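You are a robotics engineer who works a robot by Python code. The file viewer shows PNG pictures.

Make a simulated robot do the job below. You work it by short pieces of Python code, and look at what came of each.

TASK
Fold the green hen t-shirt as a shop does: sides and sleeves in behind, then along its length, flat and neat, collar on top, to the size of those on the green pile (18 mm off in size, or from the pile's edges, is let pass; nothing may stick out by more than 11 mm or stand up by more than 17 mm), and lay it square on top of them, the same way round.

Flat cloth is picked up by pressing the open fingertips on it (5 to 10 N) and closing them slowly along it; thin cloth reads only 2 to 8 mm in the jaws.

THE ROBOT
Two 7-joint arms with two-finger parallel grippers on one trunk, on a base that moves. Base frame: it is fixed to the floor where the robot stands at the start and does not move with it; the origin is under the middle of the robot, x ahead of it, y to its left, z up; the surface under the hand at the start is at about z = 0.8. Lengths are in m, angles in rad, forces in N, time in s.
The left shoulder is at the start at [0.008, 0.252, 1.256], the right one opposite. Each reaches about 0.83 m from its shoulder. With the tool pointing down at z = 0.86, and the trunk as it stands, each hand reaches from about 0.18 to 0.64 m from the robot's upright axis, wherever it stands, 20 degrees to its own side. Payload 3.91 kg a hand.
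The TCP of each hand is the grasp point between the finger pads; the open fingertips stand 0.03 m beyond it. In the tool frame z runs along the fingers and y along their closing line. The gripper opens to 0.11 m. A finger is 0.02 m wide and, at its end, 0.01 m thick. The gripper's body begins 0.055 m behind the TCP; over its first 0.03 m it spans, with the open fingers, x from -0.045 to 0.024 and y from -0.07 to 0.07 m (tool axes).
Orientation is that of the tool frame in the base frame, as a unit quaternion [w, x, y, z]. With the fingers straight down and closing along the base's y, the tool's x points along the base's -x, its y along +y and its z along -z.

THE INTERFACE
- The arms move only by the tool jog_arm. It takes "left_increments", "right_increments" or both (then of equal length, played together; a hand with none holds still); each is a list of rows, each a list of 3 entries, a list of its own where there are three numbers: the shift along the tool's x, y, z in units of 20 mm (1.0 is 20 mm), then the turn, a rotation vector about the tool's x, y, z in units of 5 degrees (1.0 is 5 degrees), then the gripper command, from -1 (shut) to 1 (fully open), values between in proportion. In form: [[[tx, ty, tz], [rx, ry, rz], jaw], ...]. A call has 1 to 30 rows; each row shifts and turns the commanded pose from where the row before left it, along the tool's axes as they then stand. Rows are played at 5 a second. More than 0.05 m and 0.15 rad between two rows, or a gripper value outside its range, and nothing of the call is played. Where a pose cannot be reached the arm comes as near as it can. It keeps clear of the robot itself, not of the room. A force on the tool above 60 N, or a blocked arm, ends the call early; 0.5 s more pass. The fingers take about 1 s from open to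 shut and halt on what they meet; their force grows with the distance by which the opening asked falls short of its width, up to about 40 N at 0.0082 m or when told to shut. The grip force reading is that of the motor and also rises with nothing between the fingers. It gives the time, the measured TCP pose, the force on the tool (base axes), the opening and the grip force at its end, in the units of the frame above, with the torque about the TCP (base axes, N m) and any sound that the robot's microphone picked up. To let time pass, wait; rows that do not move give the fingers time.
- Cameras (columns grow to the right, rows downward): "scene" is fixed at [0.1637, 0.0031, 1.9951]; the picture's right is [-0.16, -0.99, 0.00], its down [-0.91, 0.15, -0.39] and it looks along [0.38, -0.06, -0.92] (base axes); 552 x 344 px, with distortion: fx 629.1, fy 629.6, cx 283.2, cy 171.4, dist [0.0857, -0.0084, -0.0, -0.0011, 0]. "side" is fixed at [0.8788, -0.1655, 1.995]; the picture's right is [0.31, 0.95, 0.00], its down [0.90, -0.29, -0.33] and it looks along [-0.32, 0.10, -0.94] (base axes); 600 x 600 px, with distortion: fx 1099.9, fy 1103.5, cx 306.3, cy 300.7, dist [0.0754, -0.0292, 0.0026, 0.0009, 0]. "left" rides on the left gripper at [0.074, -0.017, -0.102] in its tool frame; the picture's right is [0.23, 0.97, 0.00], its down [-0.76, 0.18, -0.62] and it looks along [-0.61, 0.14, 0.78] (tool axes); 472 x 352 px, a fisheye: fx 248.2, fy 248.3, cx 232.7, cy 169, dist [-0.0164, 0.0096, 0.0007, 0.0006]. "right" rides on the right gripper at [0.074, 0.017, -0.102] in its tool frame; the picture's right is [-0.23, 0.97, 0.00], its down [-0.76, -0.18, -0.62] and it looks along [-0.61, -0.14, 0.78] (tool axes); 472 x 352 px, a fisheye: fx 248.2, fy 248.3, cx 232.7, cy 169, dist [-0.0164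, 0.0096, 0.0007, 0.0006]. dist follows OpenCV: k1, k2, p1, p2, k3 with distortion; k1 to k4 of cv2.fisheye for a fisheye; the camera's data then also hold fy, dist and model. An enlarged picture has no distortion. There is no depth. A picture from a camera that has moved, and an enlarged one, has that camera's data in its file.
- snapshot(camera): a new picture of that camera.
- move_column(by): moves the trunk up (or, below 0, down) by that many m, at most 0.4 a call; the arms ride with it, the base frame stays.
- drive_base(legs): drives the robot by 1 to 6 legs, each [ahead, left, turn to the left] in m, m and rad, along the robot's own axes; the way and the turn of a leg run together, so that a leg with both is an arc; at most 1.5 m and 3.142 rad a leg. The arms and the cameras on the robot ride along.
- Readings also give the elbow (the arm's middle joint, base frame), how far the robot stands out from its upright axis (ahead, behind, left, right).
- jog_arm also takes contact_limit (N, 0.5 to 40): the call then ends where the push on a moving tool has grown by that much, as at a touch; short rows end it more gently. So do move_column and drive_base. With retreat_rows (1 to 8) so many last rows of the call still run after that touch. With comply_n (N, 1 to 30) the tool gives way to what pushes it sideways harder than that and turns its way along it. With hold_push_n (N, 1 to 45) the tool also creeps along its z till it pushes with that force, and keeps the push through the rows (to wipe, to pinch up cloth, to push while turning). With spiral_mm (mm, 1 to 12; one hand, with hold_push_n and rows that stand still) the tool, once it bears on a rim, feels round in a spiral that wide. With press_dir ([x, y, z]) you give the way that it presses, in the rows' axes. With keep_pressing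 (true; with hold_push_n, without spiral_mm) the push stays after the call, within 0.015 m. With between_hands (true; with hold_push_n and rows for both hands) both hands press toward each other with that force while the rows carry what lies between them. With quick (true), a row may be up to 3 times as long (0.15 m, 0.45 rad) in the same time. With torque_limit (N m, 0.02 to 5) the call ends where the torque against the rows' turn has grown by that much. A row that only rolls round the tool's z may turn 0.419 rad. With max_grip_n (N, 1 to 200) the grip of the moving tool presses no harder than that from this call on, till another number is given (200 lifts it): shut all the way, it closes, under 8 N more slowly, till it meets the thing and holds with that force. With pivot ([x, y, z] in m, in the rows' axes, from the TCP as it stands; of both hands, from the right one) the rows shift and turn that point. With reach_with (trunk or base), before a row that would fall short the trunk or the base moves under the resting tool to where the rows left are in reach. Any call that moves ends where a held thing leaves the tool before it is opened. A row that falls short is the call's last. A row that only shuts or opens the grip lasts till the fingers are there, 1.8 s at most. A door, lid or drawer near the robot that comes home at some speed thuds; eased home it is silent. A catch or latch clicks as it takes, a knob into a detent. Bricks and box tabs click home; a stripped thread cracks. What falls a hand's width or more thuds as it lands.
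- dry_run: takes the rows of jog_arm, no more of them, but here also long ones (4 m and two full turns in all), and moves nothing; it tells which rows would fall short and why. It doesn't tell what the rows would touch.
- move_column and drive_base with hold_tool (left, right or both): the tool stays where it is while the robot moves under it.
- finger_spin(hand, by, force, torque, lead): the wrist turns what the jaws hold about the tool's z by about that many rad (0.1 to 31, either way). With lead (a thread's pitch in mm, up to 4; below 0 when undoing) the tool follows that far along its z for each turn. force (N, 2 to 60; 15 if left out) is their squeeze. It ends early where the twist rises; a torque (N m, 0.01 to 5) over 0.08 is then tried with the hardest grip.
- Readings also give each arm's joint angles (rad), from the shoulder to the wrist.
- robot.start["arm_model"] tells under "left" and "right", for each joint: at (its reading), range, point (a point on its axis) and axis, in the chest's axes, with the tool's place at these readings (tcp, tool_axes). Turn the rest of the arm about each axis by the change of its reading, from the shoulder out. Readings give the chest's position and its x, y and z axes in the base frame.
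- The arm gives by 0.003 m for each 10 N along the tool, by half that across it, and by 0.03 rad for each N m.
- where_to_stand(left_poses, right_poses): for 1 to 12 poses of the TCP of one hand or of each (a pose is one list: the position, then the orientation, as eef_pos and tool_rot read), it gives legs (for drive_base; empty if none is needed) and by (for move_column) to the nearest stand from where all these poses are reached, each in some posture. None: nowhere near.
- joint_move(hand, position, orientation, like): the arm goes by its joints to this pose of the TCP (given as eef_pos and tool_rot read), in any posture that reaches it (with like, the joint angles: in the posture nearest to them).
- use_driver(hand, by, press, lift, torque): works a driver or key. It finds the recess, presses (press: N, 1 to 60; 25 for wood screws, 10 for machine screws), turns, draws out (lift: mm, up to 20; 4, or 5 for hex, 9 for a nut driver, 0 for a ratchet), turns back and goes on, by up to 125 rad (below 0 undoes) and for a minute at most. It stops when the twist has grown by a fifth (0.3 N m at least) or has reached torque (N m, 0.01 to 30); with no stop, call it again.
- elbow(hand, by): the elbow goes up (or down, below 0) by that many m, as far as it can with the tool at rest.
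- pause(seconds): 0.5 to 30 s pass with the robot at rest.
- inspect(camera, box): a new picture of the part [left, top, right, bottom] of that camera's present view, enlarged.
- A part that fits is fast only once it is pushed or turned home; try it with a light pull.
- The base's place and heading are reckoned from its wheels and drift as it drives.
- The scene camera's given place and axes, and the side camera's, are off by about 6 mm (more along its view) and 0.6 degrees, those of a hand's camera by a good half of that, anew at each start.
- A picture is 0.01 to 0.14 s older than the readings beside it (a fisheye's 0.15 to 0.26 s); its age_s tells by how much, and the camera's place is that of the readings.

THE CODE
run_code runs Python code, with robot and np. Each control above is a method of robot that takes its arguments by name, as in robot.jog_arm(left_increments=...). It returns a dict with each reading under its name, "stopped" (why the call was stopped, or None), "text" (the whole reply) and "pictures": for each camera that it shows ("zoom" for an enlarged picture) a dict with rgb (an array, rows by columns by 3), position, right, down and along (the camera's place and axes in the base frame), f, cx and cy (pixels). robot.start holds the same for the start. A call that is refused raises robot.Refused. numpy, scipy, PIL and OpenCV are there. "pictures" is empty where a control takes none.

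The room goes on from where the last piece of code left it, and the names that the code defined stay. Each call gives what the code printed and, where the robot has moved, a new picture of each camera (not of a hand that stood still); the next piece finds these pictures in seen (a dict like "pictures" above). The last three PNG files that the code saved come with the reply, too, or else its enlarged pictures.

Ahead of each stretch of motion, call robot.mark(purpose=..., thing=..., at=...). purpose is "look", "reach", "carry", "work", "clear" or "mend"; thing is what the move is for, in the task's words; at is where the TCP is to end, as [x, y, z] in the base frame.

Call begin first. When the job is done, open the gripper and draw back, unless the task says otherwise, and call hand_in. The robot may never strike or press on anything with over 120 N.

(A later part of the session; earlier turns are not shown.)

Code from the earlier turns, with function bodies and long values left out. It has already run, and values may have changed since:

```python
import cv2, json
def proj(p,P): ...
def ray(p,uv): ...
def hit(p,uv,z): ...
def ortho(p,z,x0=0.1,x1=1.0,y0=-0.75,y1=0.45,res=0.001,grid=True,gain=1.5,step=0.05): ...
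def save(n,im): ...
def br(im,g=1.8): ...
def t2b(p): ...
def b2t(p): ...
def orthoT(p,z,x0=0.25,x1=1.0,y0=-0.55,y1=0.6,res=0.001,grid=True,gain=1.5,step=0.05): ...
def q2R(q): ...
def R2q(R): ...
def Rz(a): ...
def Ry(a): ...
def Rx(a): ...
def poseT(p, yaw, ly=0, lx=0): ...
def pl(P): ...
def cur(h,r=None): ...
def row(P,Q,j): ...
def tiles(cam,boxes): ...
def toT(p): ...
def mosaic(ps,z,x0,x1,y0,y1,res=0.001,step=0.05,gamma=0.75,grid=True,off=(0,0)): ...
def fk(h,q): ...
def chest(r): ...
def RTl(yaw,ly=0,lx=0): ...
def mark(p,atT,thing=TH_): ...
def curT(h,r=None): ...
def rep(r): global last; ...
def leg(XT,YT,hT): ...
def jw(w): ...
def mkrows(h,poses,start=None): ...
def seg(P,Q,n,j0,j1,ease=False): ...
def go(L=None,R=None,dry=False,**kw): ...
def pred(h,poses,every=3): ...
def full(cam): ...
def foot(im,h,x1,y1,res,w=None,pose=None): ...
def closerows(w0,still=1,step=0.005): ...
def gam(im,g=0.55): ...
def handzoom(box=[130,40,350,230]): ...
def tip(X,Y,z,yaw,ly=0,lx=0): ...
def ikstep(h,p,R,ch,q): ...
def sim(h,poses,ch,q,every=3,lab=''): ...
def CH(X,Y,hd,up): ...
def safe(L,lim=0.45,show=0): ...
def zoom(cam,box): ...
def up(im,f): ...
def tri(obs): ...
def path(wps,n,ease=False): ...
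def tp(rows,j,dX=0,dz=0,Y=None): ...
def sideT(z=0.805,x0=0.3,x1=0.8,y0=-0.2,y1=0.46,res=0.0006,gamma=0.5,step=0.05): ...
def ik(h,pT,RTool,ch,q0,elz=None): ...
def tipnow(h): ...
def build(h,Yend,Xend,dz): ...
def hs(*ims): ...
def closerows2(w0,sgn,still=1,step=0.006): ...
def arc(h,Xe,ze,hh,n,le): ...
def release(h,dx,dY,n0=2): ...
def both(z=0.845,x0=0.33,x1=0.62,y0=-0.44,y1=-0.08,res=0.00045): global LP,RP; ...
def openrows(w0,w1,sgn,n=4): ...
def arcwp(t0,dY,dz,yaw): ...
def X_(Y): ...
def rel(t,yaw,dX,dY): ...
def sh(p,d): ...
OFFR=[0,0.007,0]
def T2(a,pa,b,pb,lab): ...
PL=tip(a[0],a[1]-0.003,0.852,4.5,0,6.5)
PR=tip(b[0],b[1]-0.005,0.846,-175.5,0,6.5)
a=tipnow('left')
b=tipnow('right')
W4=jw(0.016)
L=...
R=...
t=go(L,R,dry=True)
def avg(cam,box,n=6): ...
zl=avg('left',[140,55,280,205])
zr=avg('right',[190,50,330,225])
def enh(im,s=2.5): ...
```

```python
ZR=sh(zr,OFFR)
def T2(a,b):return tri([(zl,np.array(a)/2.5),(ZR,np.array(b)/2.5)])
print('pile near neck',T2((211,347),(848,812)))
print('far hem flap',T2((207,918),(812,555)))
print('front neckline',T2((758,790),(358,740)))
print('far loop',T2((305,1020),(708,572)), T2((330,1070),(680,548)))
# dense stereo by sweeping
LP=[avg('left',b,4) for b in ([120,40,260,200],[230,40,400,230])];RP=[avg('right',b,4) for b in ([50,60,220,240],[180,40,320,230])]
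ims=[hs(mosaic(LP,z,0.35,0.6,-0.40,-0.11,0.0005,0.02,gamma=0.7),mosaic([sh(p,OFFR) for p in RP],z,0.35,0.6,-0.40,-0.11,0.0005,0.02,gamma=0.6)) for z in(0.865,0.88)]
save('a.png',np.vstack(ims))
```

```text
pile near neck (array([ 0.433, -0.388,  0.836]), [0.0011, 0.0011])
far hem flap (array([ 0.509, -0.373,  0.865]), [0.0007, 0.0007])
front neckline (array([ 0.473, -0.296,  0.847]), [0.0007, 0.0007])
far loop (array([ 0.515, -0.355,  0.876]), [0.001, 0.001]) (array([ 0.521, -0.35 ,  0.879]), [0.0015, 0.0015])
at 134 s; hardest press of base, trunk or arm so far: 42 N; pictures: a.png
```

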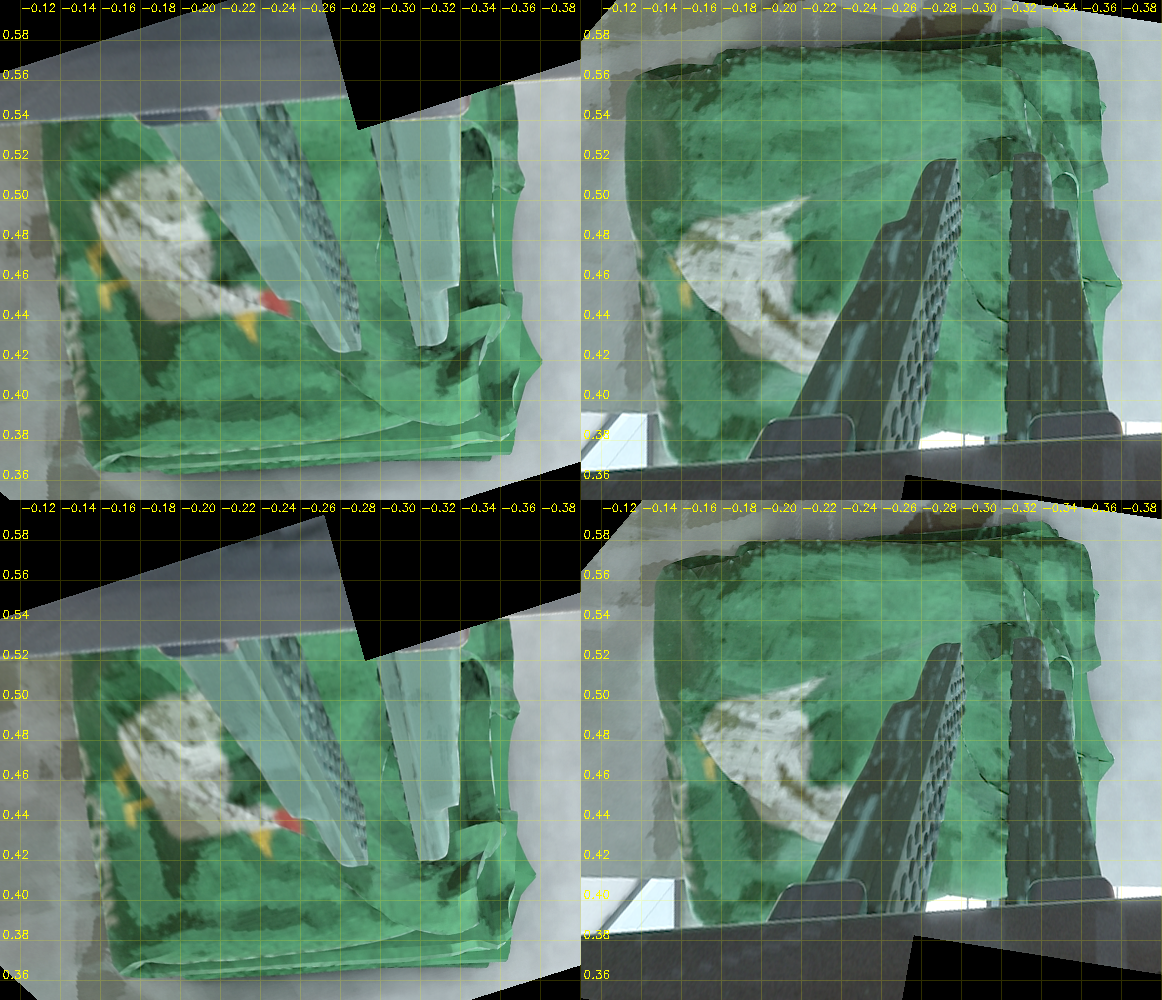

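```python
print(RTl(4.5,10,0)[:,2].round(2),RTl(-175.5,10,0)[:,2].round(2))
# hen heights from three cameras
zs=robot.inspect(camera='side',box=[0,190,200,390])['pictures']['zoom']
hl=avg('left',[250,90,400,240],4);hr=avg('right',[55,85,205,235],4)
save('a.png',np.hstack([cv2.resize(gam(p['rgb']),(700,700),interpolation=cv2.INTER_CUBIC) for p in(hl,hr,zs)]));print(zs['rgb'].shape)
```

```text
[-0.17  0.   -0.98] [-0.17  0.   -0.98]
(600, 600, 3)
at 134 s; hardest press of base, trunk or arm so far: 42 N; pictures: none, as the robot has not moved
```

View /tmp/a.png

```text
The path /tmp/a.png does not exist. Please provide a valid path.
```

```python
import os;print(os.getcwd())
save('d.png',np.hstack([cv2.resize(gam(p['rgb']),(660,660),interpolation=cv2.INTER_CUBIC) for p in(hl,hr,zs)]))
```

```text
/workdir/runs/start0
at 134 s; hardest press of base, trunk or arm so far: 42 N; pictures: d.png
```

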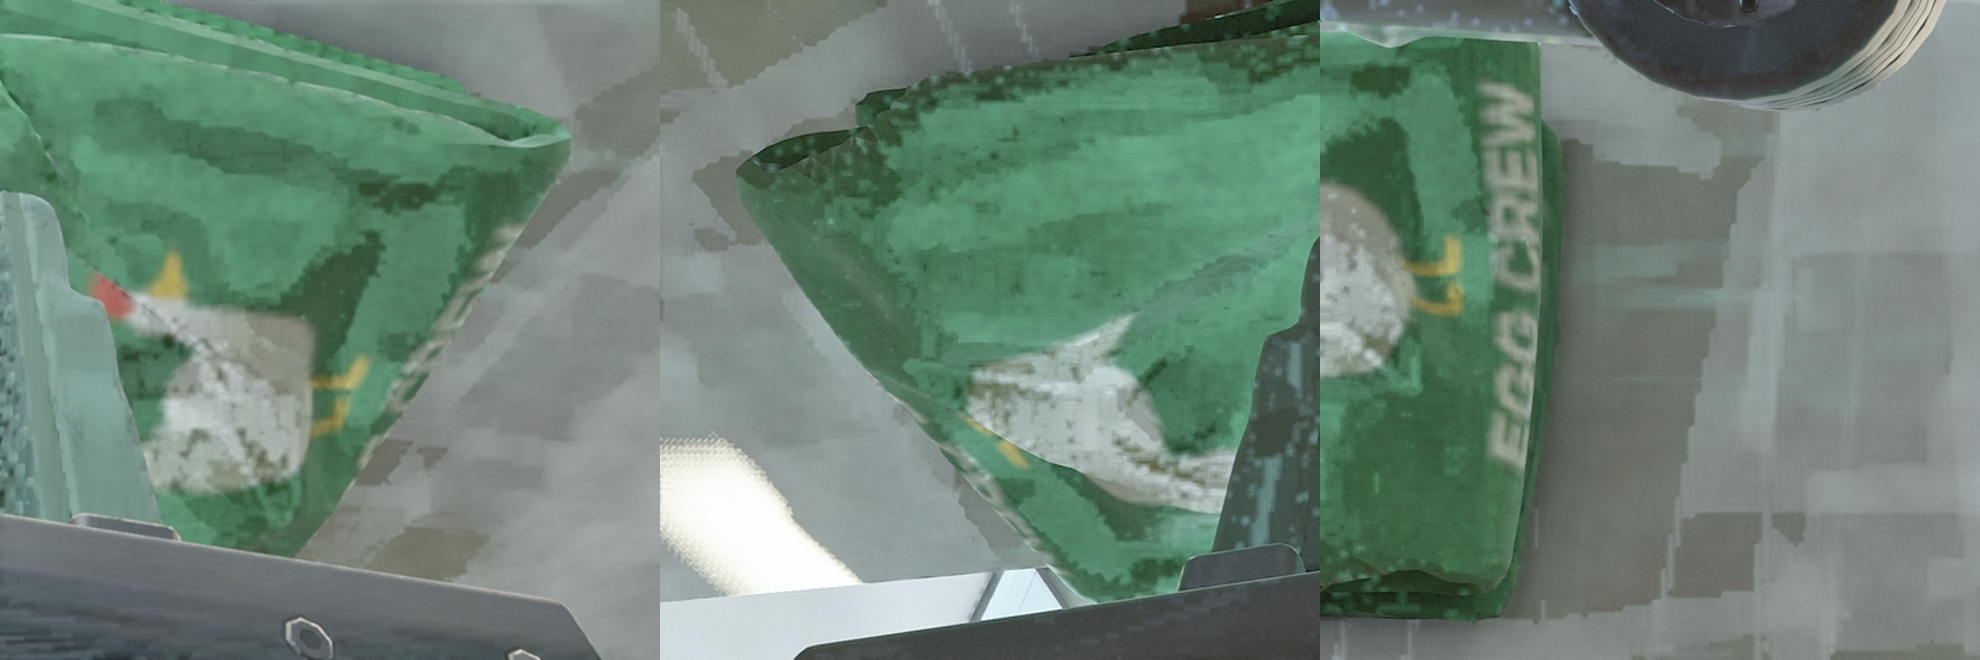

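```python
HR=sh(hr,OFFR);k=472/660;ks=600/660
ZS=sh(zs,[0,-0.006,0])
print('foot tip LR',tri([(hl,np.array((362,358))*k),(HR,np.array((363,463))*k)]))
print('foot tip LS',tri([(hl,np.array((362,358))*k),(ZS,np.array((132,238))*ks)]))
print('far foot heel LS',tri([(hl,np.array((340,420))*k),(ZS,np.array((135,310))*ks)]))
print('leg root LS',tri([(hl,np.array((312,383))*k),(ZS,np.array((88,268))*ks)]))
print('W top LS',tri([(hl,np.array((492,232))*k),(ZS,np.array((163,82))*ks)]))
print('neck/back notch LR',tri([(hl,np.array((192,352))*k),(HR,np.array((510,455))*k)]))
print('far fold corner RS',tri([(HR,np.array((80,172))*k),(ZS,np.array((185,585))*ks)]))
for ly in(0,):
  Lw=[[0.397,-0.315,0.94,4.5,0,0],[0.425,-0.22,0.925,4.5,-6,0],[0.437,-0.17,0.895,4.5,-10,0],[0.437,-0.165,0.872,4.5,-10,0]]
  Rw=[[0.552,-0.322,0.935,-175.5,0,0],[0.525,-0.225,0.92,-175.5,8,0],[0.508,-0.172,0.89,-175.5,14,0],[0.508,-0.167,0.867,-175.5,14,0]]
  L1=tp(path(Lw,10,True),-1);R1=tp(path(Rw,10,True),-1)
  Lw2=[Lw[-1],[0.437,-0.19,0.865,4.5,-10,0],[0.432,-0.3,0.863,4.5,-5,0],[0.432,-0.385,0.858,4.5,-2,4]]
  Rw2=[Rw[-1],[0.51,-0.192,0.86,-175.5,14,0],[0.525,-0.3,0.858,-175.5,10,0],[0.535,-0.385,0.854,-175.5,8,0]]
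  L2=tp(path(Lw2,16),-1);R2=tp(path(Rw2,16),-1)
  go(L1+L2,R1+R2,dry=True);safe(L1+L2)
```

```text
foot tip LR (array([ 0.447, -0.163,  0.864]), [0.0001, 0.0001])
foot tip LS (array([ 0.448, -0.163,  0.863]), [0.0014, 0.0014])
far foot heel LS (array([ 0.473, -0.157,  0.865]), [0.003, 0.003])
leg root LS (array([ 0.461, -0.175,  0.866]), [0.002, 0.002])
W top LS (array([ 0.395, -0.159,  0.869]), [0.0001, 0.0001])
neck/back notch LR (array([ 0.453, -0.221,  0.875]), [0.0, 0.0])
far fold corner RS (array([ 0.563, -0.132,  0.858]), [0.0037, 0.0037])
DRY: left hand would fall short: row 26 (row 26: the arm would meet the robot's body; short by 0.007 m and 0.017 rad; no clear posture reaches the last pose from here; it does with the base 0.0 m ahead and -0.1 to the left; it does with the tool turned by [-0.244, 0.07, -0.017] rad about the base axes; with reach_with the robot looks for a place from which the rows are in reach)
left elbow max Y 0.14 min z 1.103 q end [ 1.21 -0.31 -1.67  1.35  1.06 -1.6   1.72]
at 134 s; hardest press of base, trunk or arm so far: 42 N; pictures: scene, side
```

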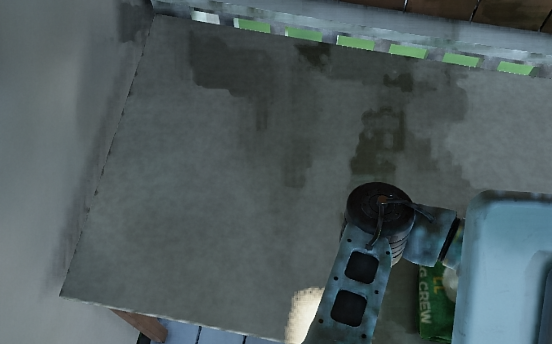

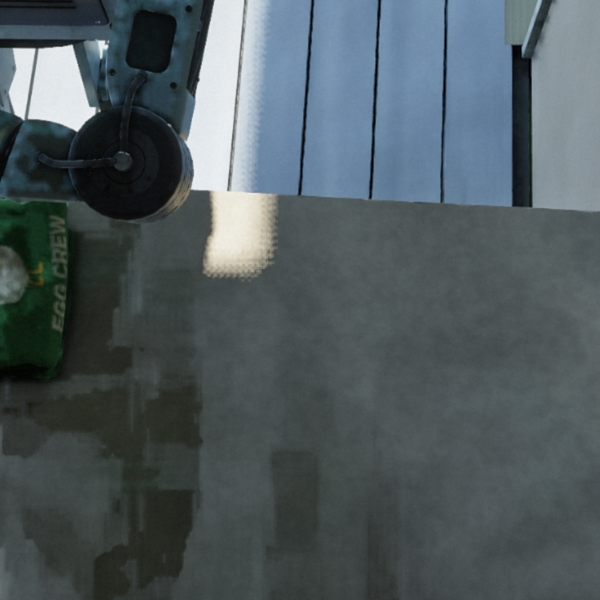

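```python
a=tipnow('left');b=tipnow('right')
Lw=[[*a,4.5,0,0],[0.425,-0.22,0.925,4.5,-6,0],[0.437,-0.168,0.895,4.5,-10,0],[0.437,-0.165,0.872,4.5,-10,0]]
Rw=[[*b,-175.5,0,0],[0.525,-0.225,0.92,-175.5,8,0],[0.508,-0.170,0.89,-175.5,14,0],[0.508,-0.167,0.867,-175.5,14,0]]
L1=tp(path(Lw,10,True),-1);R1=tp(path(Rw,10,True),-1)
Lw2=[Lw[-1],[0.437,-0.185,0.866,4.5,-10,0],[0.434,-0.28,0.865,4.5,-6,0]]
Rw2=[Rw[-1],[0.51,-0.187,0.861,-175.5,14,0],[0.522,-0.28,0.860,-175.5,11,0]]
L2=tp(path(Lw2,10),-1);R2=tp(path(Rw2,10),-1)
t=go(L1+L2,R1+R2,dry=True)
if t.startswith('every'):
    mark('reach',L1[-1][0]);go(L1,R1)
    mark('work',L2[-1][0]);go(L2,R2,contact_limit=4)
    print(tipnow('left'),tipnow('right'))
    save('a.png',both(z=0.865))
    save('b.png',sideT(z=0.86,x0=0.32,x1=0.62,y0=-0.2,y1=0.0,res=0.0004,step=0.02))
    save('c.png',handzoom())
```

```text
DRY: every row is in reach
t 136.7 stopped None
left T [ 0.432 -0.165  0.902] z [ 0.176  0.007 -0.984] x [-0.98 -0.08 -0.18] F [0.3 0.  0.4] w 0.0 28.9 elb [0.432 0.138 1.125] q [ 1.31  0.39 -1.76  2.15  0.89 -1.54  1.86]
right T [ 0.515 -0.168  0.896] z [-0.241 -0.004 -0.97 ] x [ 0.97  0.08 -0.24] F [ 0.2 -0.3  0.6] w 0.0 28.6 elb [ 0.481 -0.46   1.133] q [ 1.34  0.08 -1.62  1.4  -1.69  1.48  1.29]
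base T [ 0.152 -0.23 ] 2.5 chest [ 0.139 -0.228  1.259] pitch 7.6 [0.49, 0.28, 0.41, 0.32]
t 141.9 stopped None
left T [ 0.43  -0.28   0.896] z [ 0.103 -0.003 -0.995] x [-0.99 -0.08 -0.1 ] F [0.3 0.6 0.3] w 0.0 28.6 elb [0.444 0.027 1.104] q [ 1.25  0.05 -1.7   1.83  0.98 -1.57  1.84]
right T [ 0.527 -0.28   0.89 ] z [-0.198  0.002 -0.98 ] x [ 0.98  0.08 -0.2 ] F [-0.4  0.4  0.6] w 0.0 28.6 elb [ 0.471 -0.568  1.14 ] q [ 1.34  0.4  -1.64  1.66 -1.74  1.44  1.24]
base T [ 0.152 -0.23 ] 2.5 chest [ 0.139 -0.228  1.259] pitch 7.6 [0.49, 0.28, 0.31, 0.42]
[ 0.433 -0.28   0.866] [ 0.522 -0.28   0.861]
at 142 s; hardest press of base, trunk or arm so far: 42 N; pictures: scene, right, left, side, a.png, b.png, c.png
```

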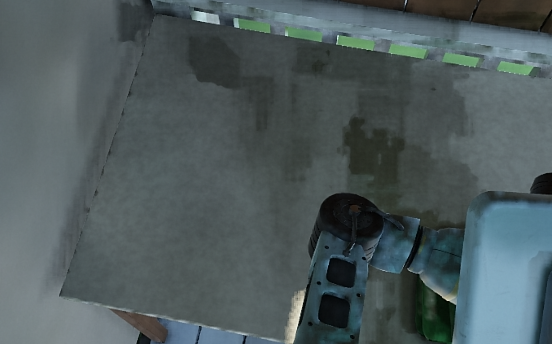

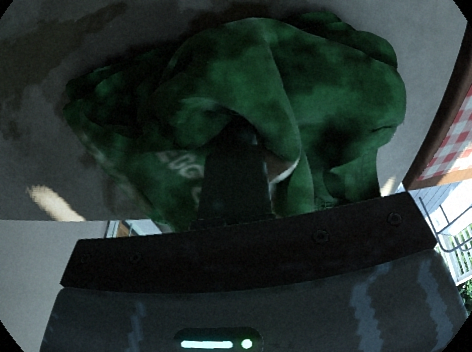

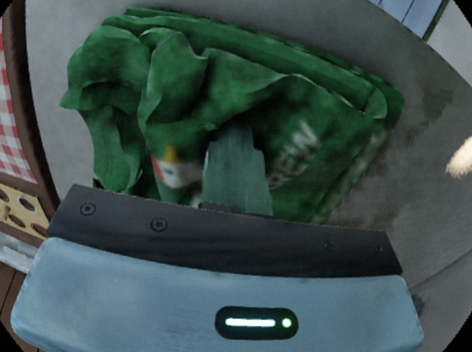

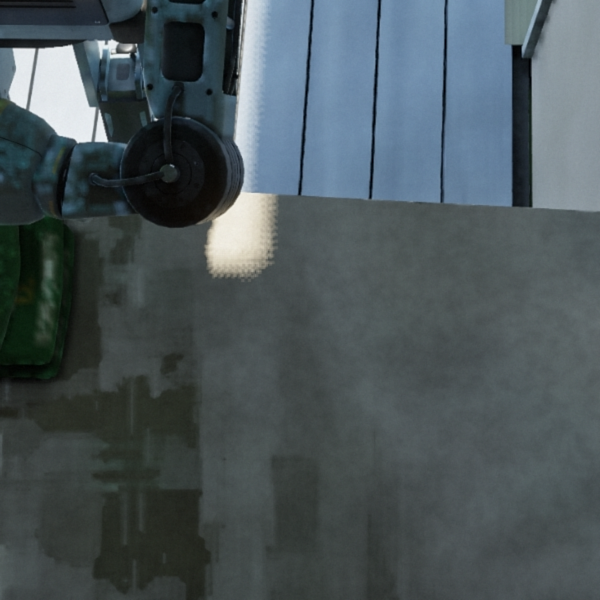

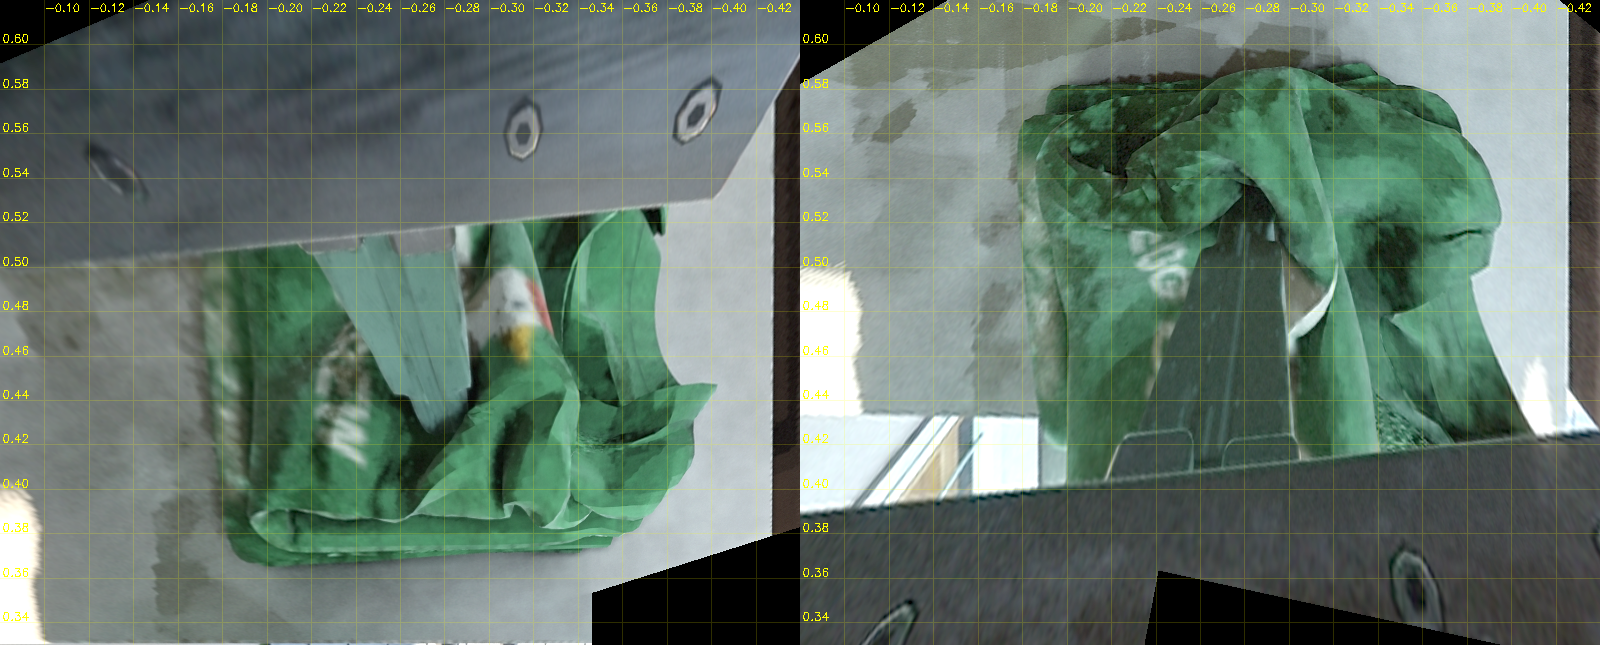

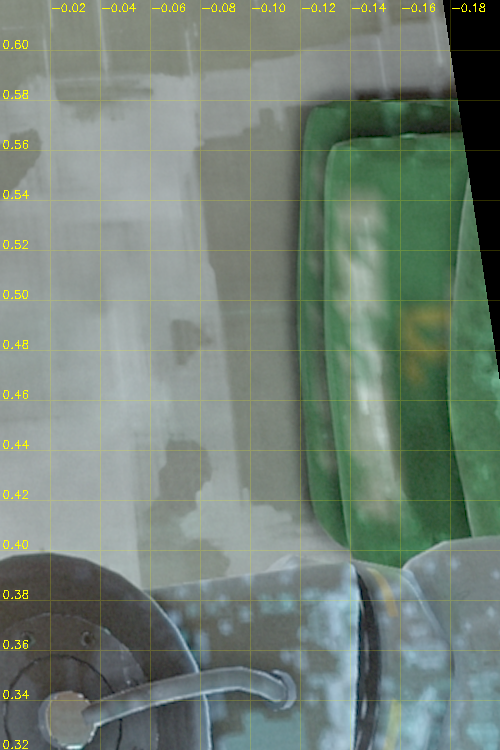

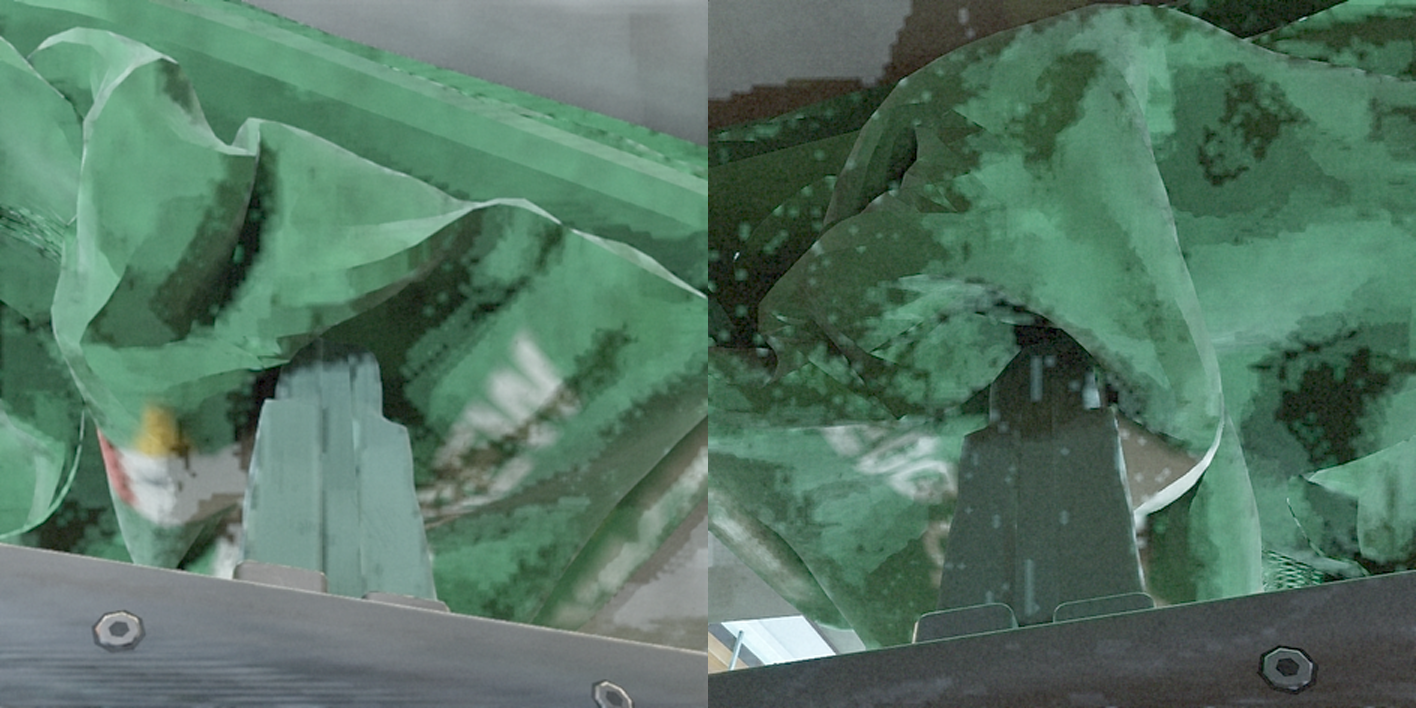

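```python
zl=avg('left',[50,0,260,210],4);zr=avg('right',[210,0,420,210],4)
save('a.png',enh(zl['rgb']));save('b.png',enh(zr['rgb']))
```

```text
at 142 s; hardest press of base, trunk or arm so far: 42 N; pictures: a.png, b.png
```

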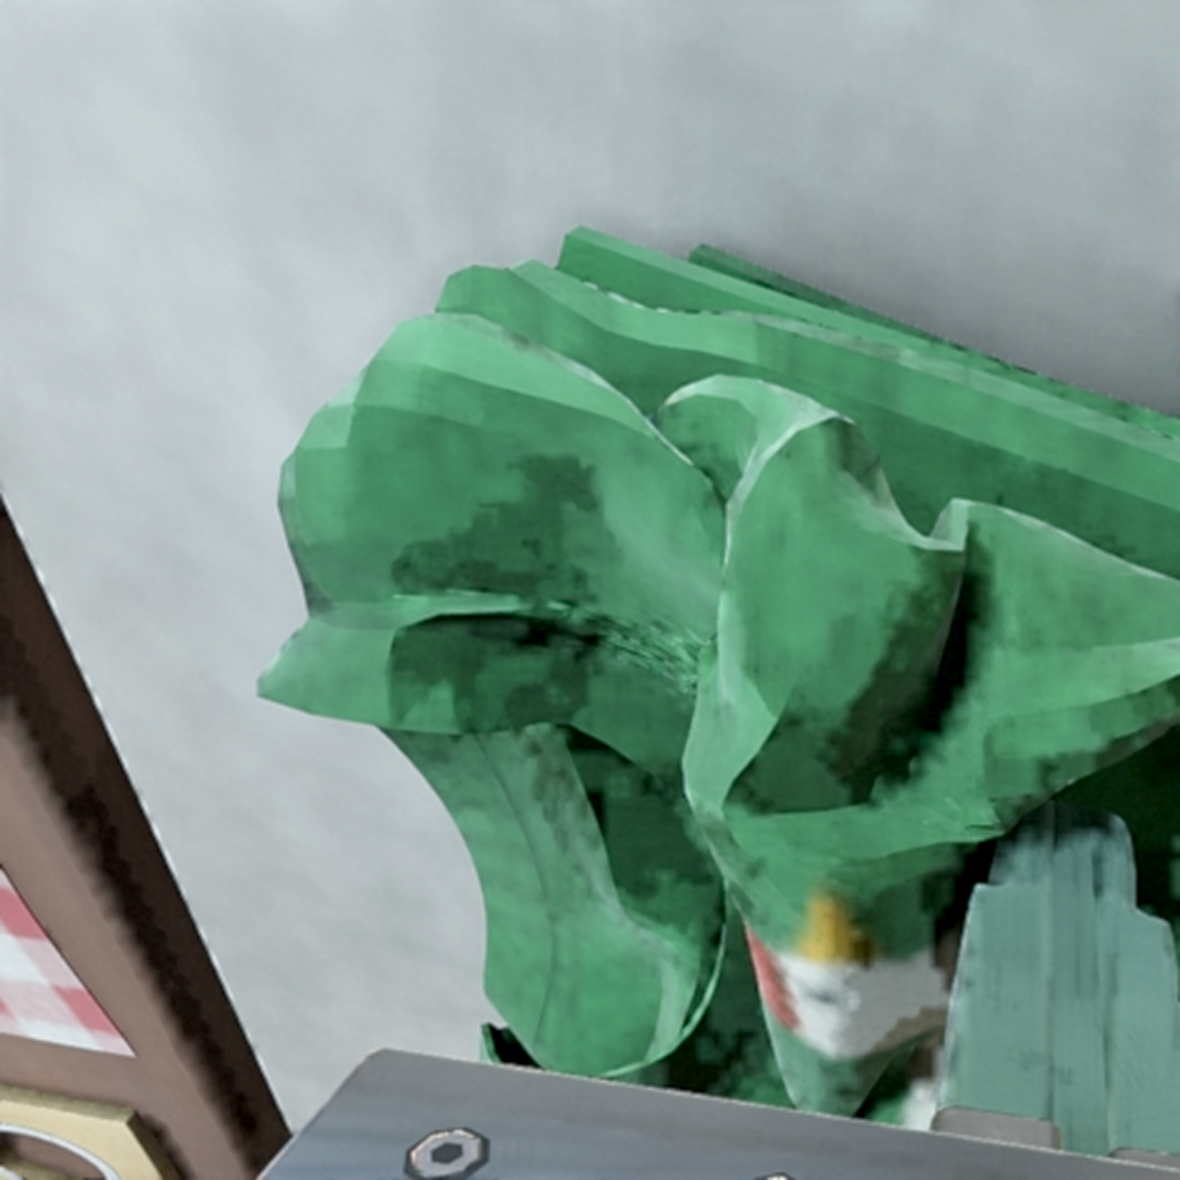

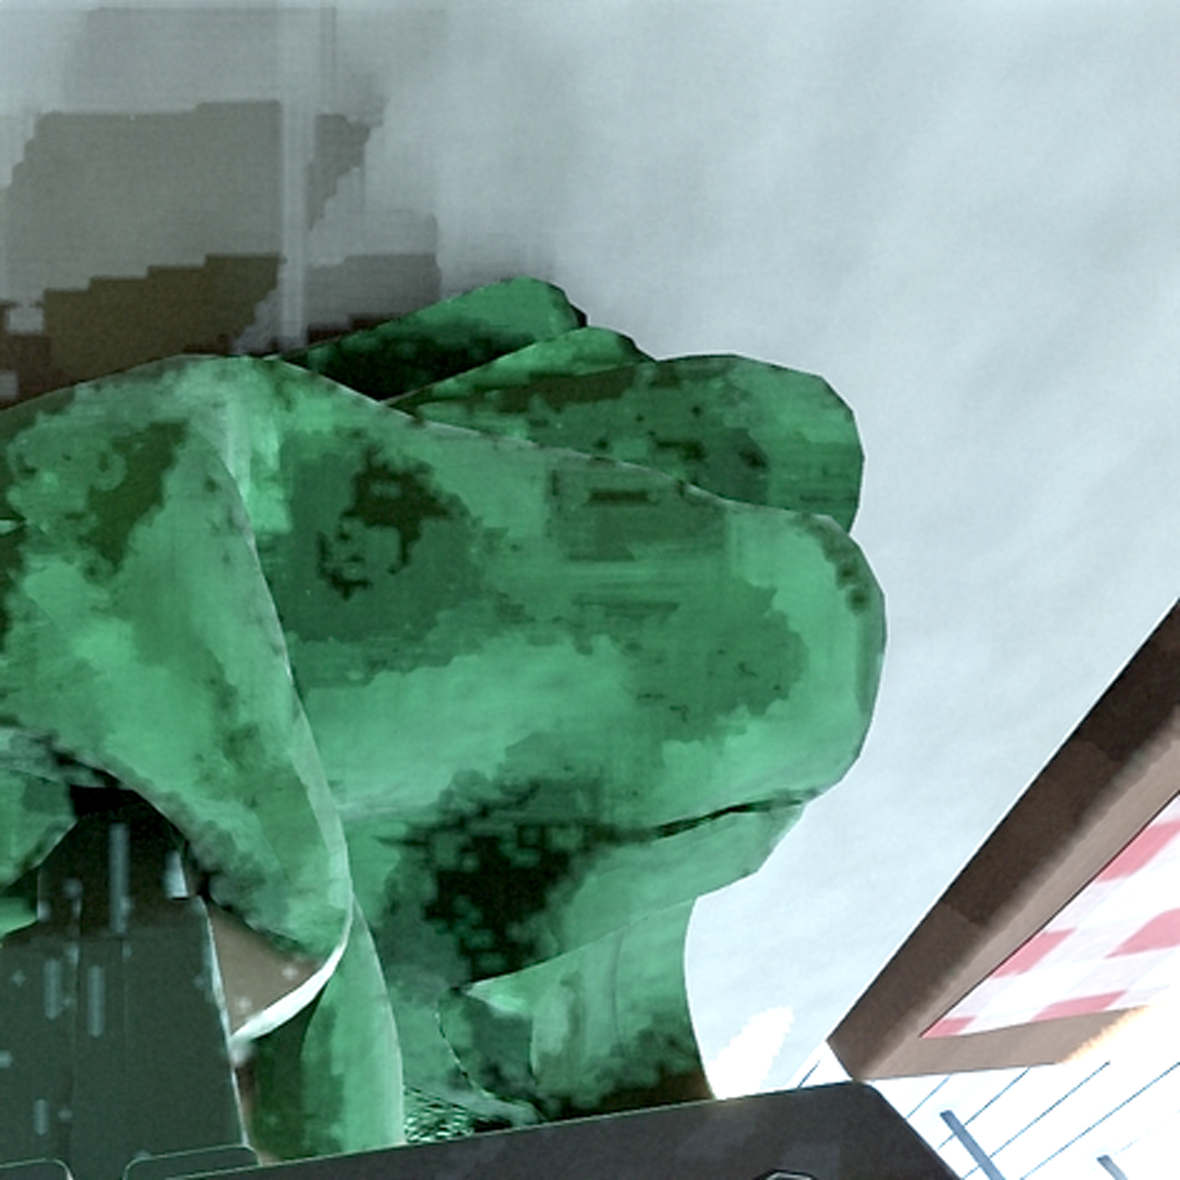

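```python
a=tipnow('left');b=tipnow('right')
W5=jw(0.036)
Lp=path([[*a,4.5,-6,0],[a[0],a[1]+0.006,0.90,4.5,-5,0],[0.42,-0.30,0.938,4.5,-3,0],[0.402,-0.372,0.935,4.5,0,2]],12,True)
Rp=path([[*b,-175.5,11,0],[b[0],b[1]+0.006,0.895,-175.5,10,0],[0.532,-0.30,0.938,-175.5,6,2],[0.548,-0.39,0.932,-175.5,0,6]],12,True)
js=[-1]*5+list(np.linspace(jw(0.014),W5,7))
L=[(*tip(*r_),j) for r_,j in zip(Lp,js)];R=[(*tip(*r_),j) for r_,j in zip(Rp,js)]
t=go(L,R,dry=True)
ZL0,ZR0=zl,zr
if t.startswith('every'):
    mark('mend',L[-1][0]);go(L,R)
    print(tipnow('left'),tipnow('right'))
    save('a.png',both(z=0.865,y0=-0.46,y1=-0.1))
    zl=avg('left',[130,30,330,230],4);zr=avg('right',[130,30,330,230],4)
    save('b.png',enh(zl['rgb']));save('c.png',enh(zr['rgb']))
```

```text
DRY: every row is in reach
t 145.1 stopped None
left T [ 0.402 -0.373  0.964] z [ 0.004  0.03  -1.   ] x [-1.   -0.08 -0.01] F [0.4 0.4 0.3] w 0.0362 0.1 elb [ 0.443 -0.073  1.137] q [ 1.32 -0.26 -1.59  1.61  1.2  -1.7   1.88]
right T [ 0.547 -0.394  0.961] z [ 0.007  0.106 -0.994] x [1.   0.07 0.01] F [-0.1 -0.1  0.1] w 0.0356 0.1 elb [ 0.419 -0.692  1.188] q [ 1.43  0.83 -1.56  2.01 -1.8   1.37  1.16]
base T [ 0.152 -0.23 ] 2.5 chest [ 0.139 -0.227  1.259] pitch 7.8 [0.48, 0.28, 0.32, 0.54]
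[ 0.402 -0.372  0.934] [ 0.548 -0.39   0.931]
at 145 s; hardest press of base, trunk or arm so far: 42 N; pictures: scene, right, left, side, a.png, b.png, c.png
```

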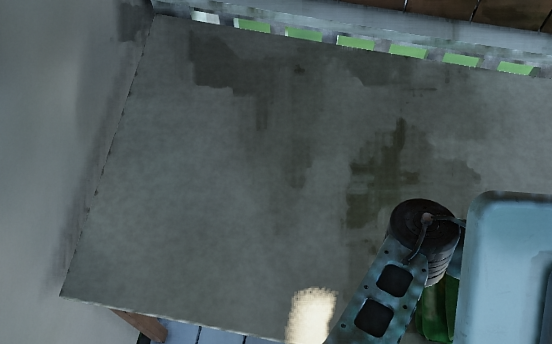

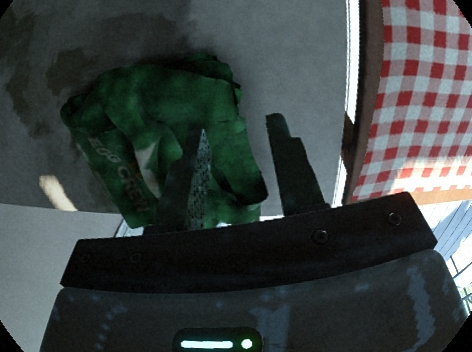

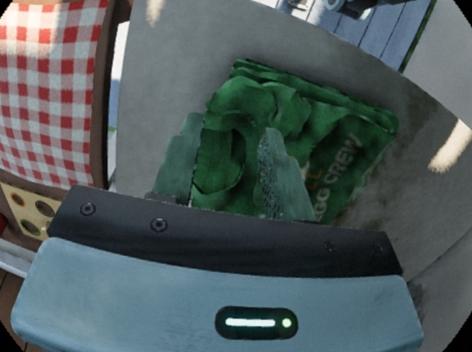

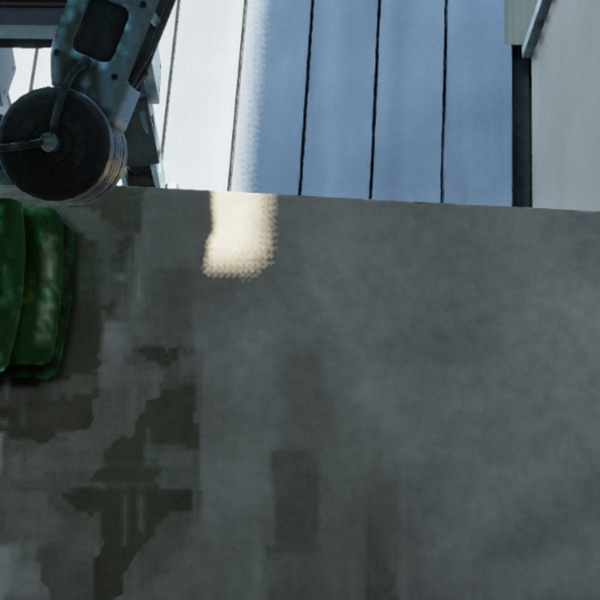

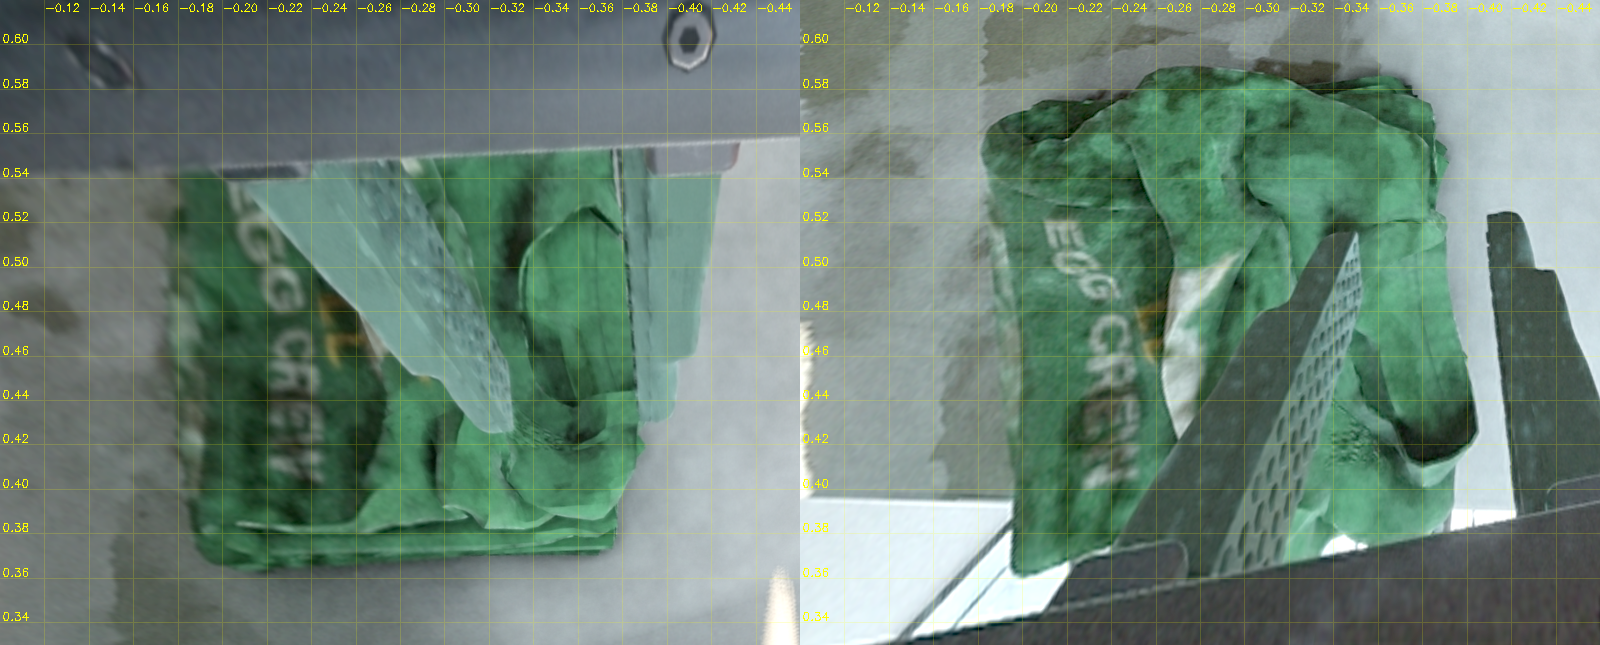

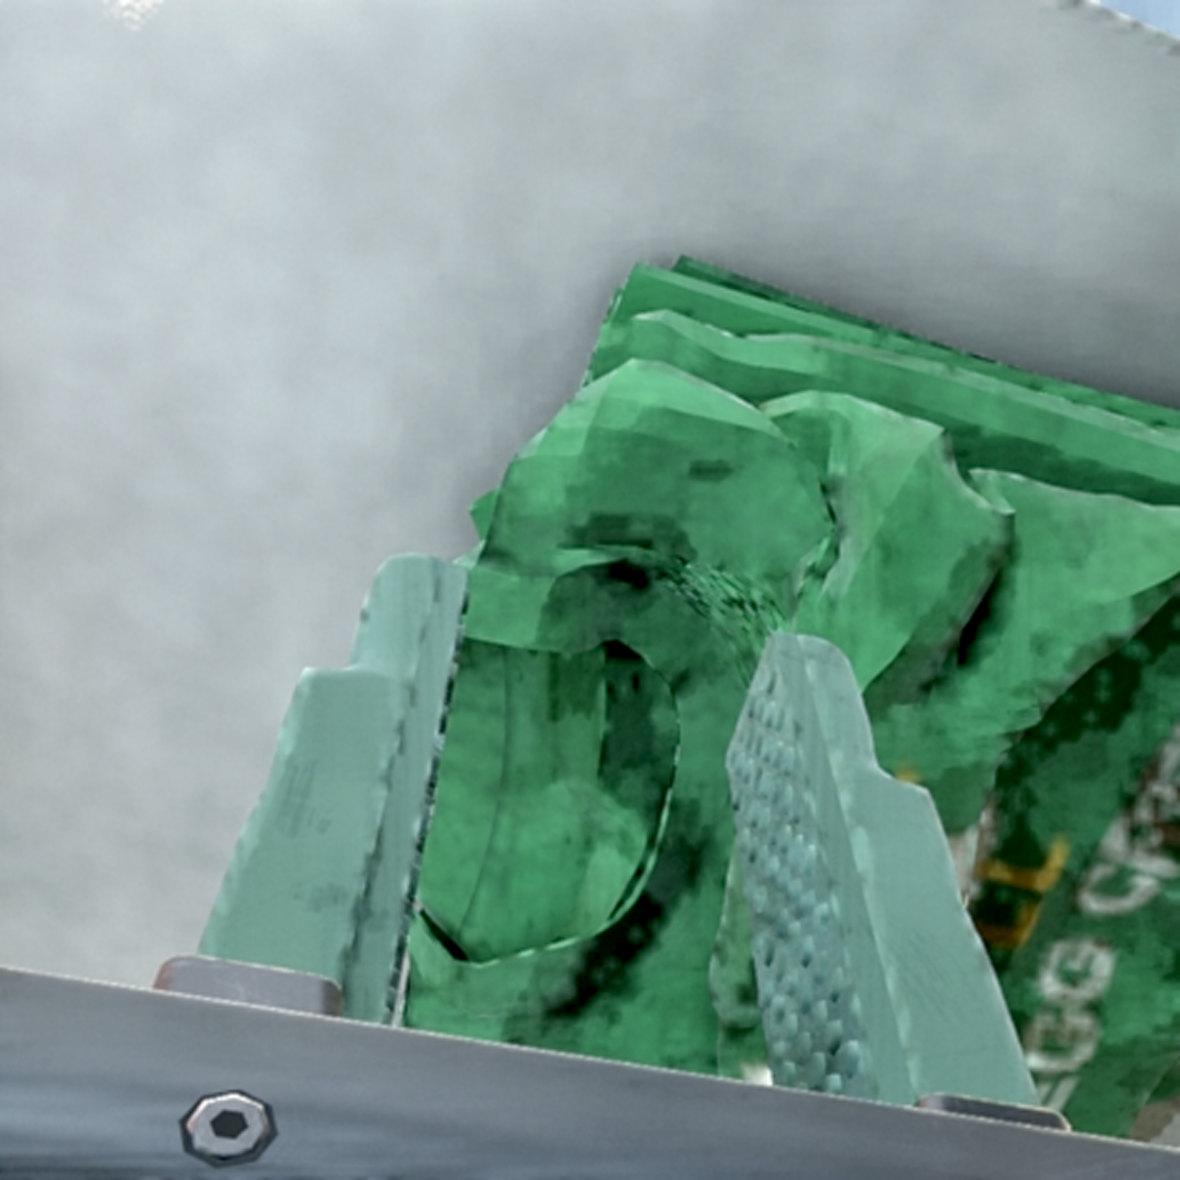

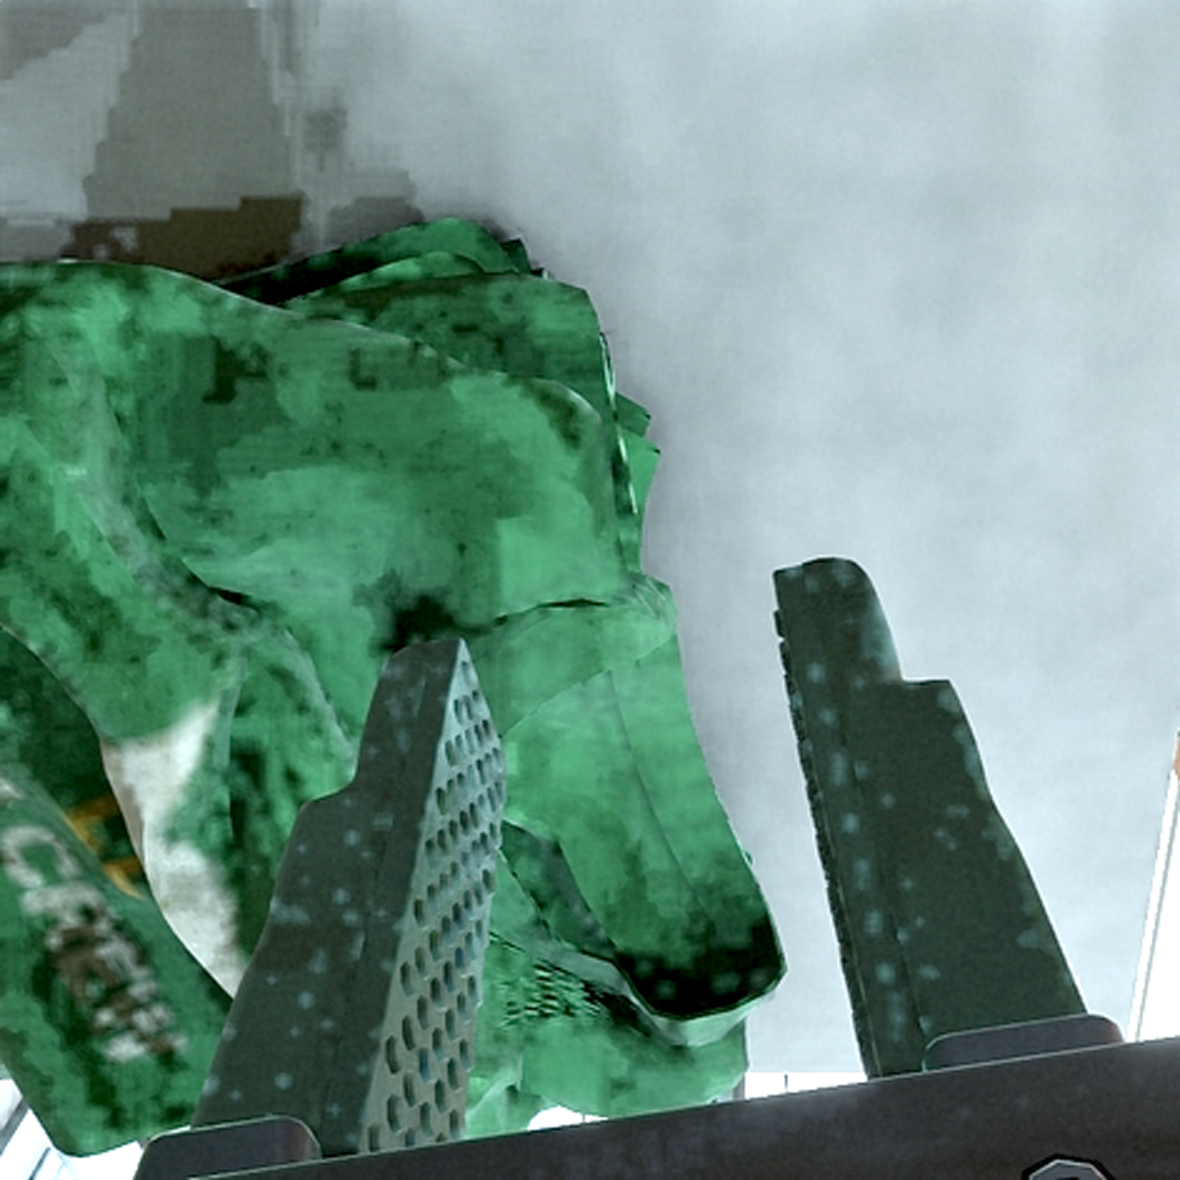

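```python
def TT(p,a,q,b):return tri([(p,np.array(a)/2.5),(q,np.array(b)/2.5)])
print('near corner',TT(ZL0,(430,315),zl,(630,362)))
print('near kink',TT(ZL0,(283,470),zl,(510,465)))
print('near neck seam',TT(ZL0,(308,615),zl,(480,548)))
print('near hem corner',TT(ZL0,(525,262),zl,(655,312)))
print('pile near corner',TT(ZL0,(580,228),zl,(637,263)))
print('far corner',TT(ZR0,(835,522),zr,(560,382)))
print('far edge',TT(ZR0,(886,630),zr,(610,450)))
print('far neck seam',TT(ZR0,(815,795),zr,(635,600)))
print('far hem corner',TT(ZR0,(850,405),zr,(585,290)))
print('pile far corner',TT(ZR0,(605,330),zr,(455,255)))
ZR=sh(zr,OFFR)
print('LR near collar inner',TT(zl,(610,645),ZR,(660,1010)))
print('LR far collar',TT(zl,(468,960),ZR,(600,675)))
print('foot',TT(zl,(1060,840),ZR,(140,895)))
```

```text
near corner (array([ 0.388, -0.371,  0.863]), [0.0001, 0.0001])
near kink (array([ 0.407, -0.386,  0.872]), [0.0001, 0.0001])
near neck seam (array([ 0.424, -0.387,  0.873]), [0.0014, 0.0014])
near hem corner (array([ 0.384, -0.367,  0.847]), [0.0002, 0.0002])
pile near corner (array([ 0.383, -0.37 ,  0.823]), [0.0001, 0.0001])
far corner (array([ 0.56 , -0.377,  0.863]), [0.0002, 0.0002])
far edge (array([ 0.549, -0.384,  0.871]), [0.0007, 0.0007])
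far neck seam (array([ 0.524, -0.385,  0.873]), [0.0001, 0.0001])
far hem corner (array([ 0.569, -0.381,  0.851]), [0.0008, 0.0008])
pile far corner (array([ 0.575, -0.357,  0.834]), [0.0007, 0.0007])
LR near collar inner (array([ 0.429, -0.367,  0.881]), [0.0048, 0.0048])
LR far collar (array([ 0.513, -0.369,  0.879]), [0.0021, 0.0021])
foot (array([ 0.456, -0.252,  0.865]), [0.0007, 0.0007])
at 145 s; hardest press of base, trunk or arm so far: 42 N; pictures: none, as the robot has not moved
```

```python
W6=jw(0.038)
PL=tip(0.396,-0.373,0.856,4.5,1,3);PR=tip(0.553,-0.375,0.851,-175.5,0,10)
a=tipnow('left');b=tipnow('right')
L=tp(path([[*a,4.5,0,2],[0.397,-0.375,0.89,4.5,1,3],[0.396,-0.373,0.856,4.5,1,3]],8,True),W6)
R=tp(path([[*b,-175.5,0,6],[0.553,-0.378,0.885,-175.5,0,10],[0.553,-0.375,0.851,-175.5,0,10]],8,True),W6)
t=go(L,R,dry=True)
if t.startswith('every'):
    mark('mend',L[-1][0]);go(L,R)
    print(tipnow('left'),tipnow('right'))
    zl=avg('left',[130,30,330,230],4);zr=avg('right',[130,30,330,230],4)
    save('b.png',enh(zl['rgb'],2));save('c.png',enh(zr['rgb'],2))
```

```text
DRY: every row is in reach
t 147.1 stopped None
left T [ 0.397 -0.375  0.886] z [-0.02   0.053 -0.998] x [-1.   -0.08  0.02] F [ 0.2 -0.   0.8] w 0.0362 0.1 elb [ 0.424 -0.078  1.101] q [ 1.21 -0.26 -1.7   1.47  1.11 -1.59  1.81]
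right T [ 0.553 -0.38   0.88 ] z [-0.006  0.168 -0.986] x [1.   0.08 0.01] F [ 0.3 -0.3  0.5] w 0.0386 0.1 elb [ 0.416 -0.677  1.146] q [ 1.28  0.77 -1.6   1.86 -1.9   1.2   1.08]
base T [ 0.152 -0.23 ] 2.5 chest [ 0.139 -0.228  1.259] pitch 7.8 [0.49, 0.28, 0.32, 0.53]
[ 0.396 -0.373  0.856] [ 0.553 -0.375  0.85 ]
at 148 s; hardest press of base, trunk or arm so far: 42 N; pictures: scene, right, left, side, b.png, c.png
```

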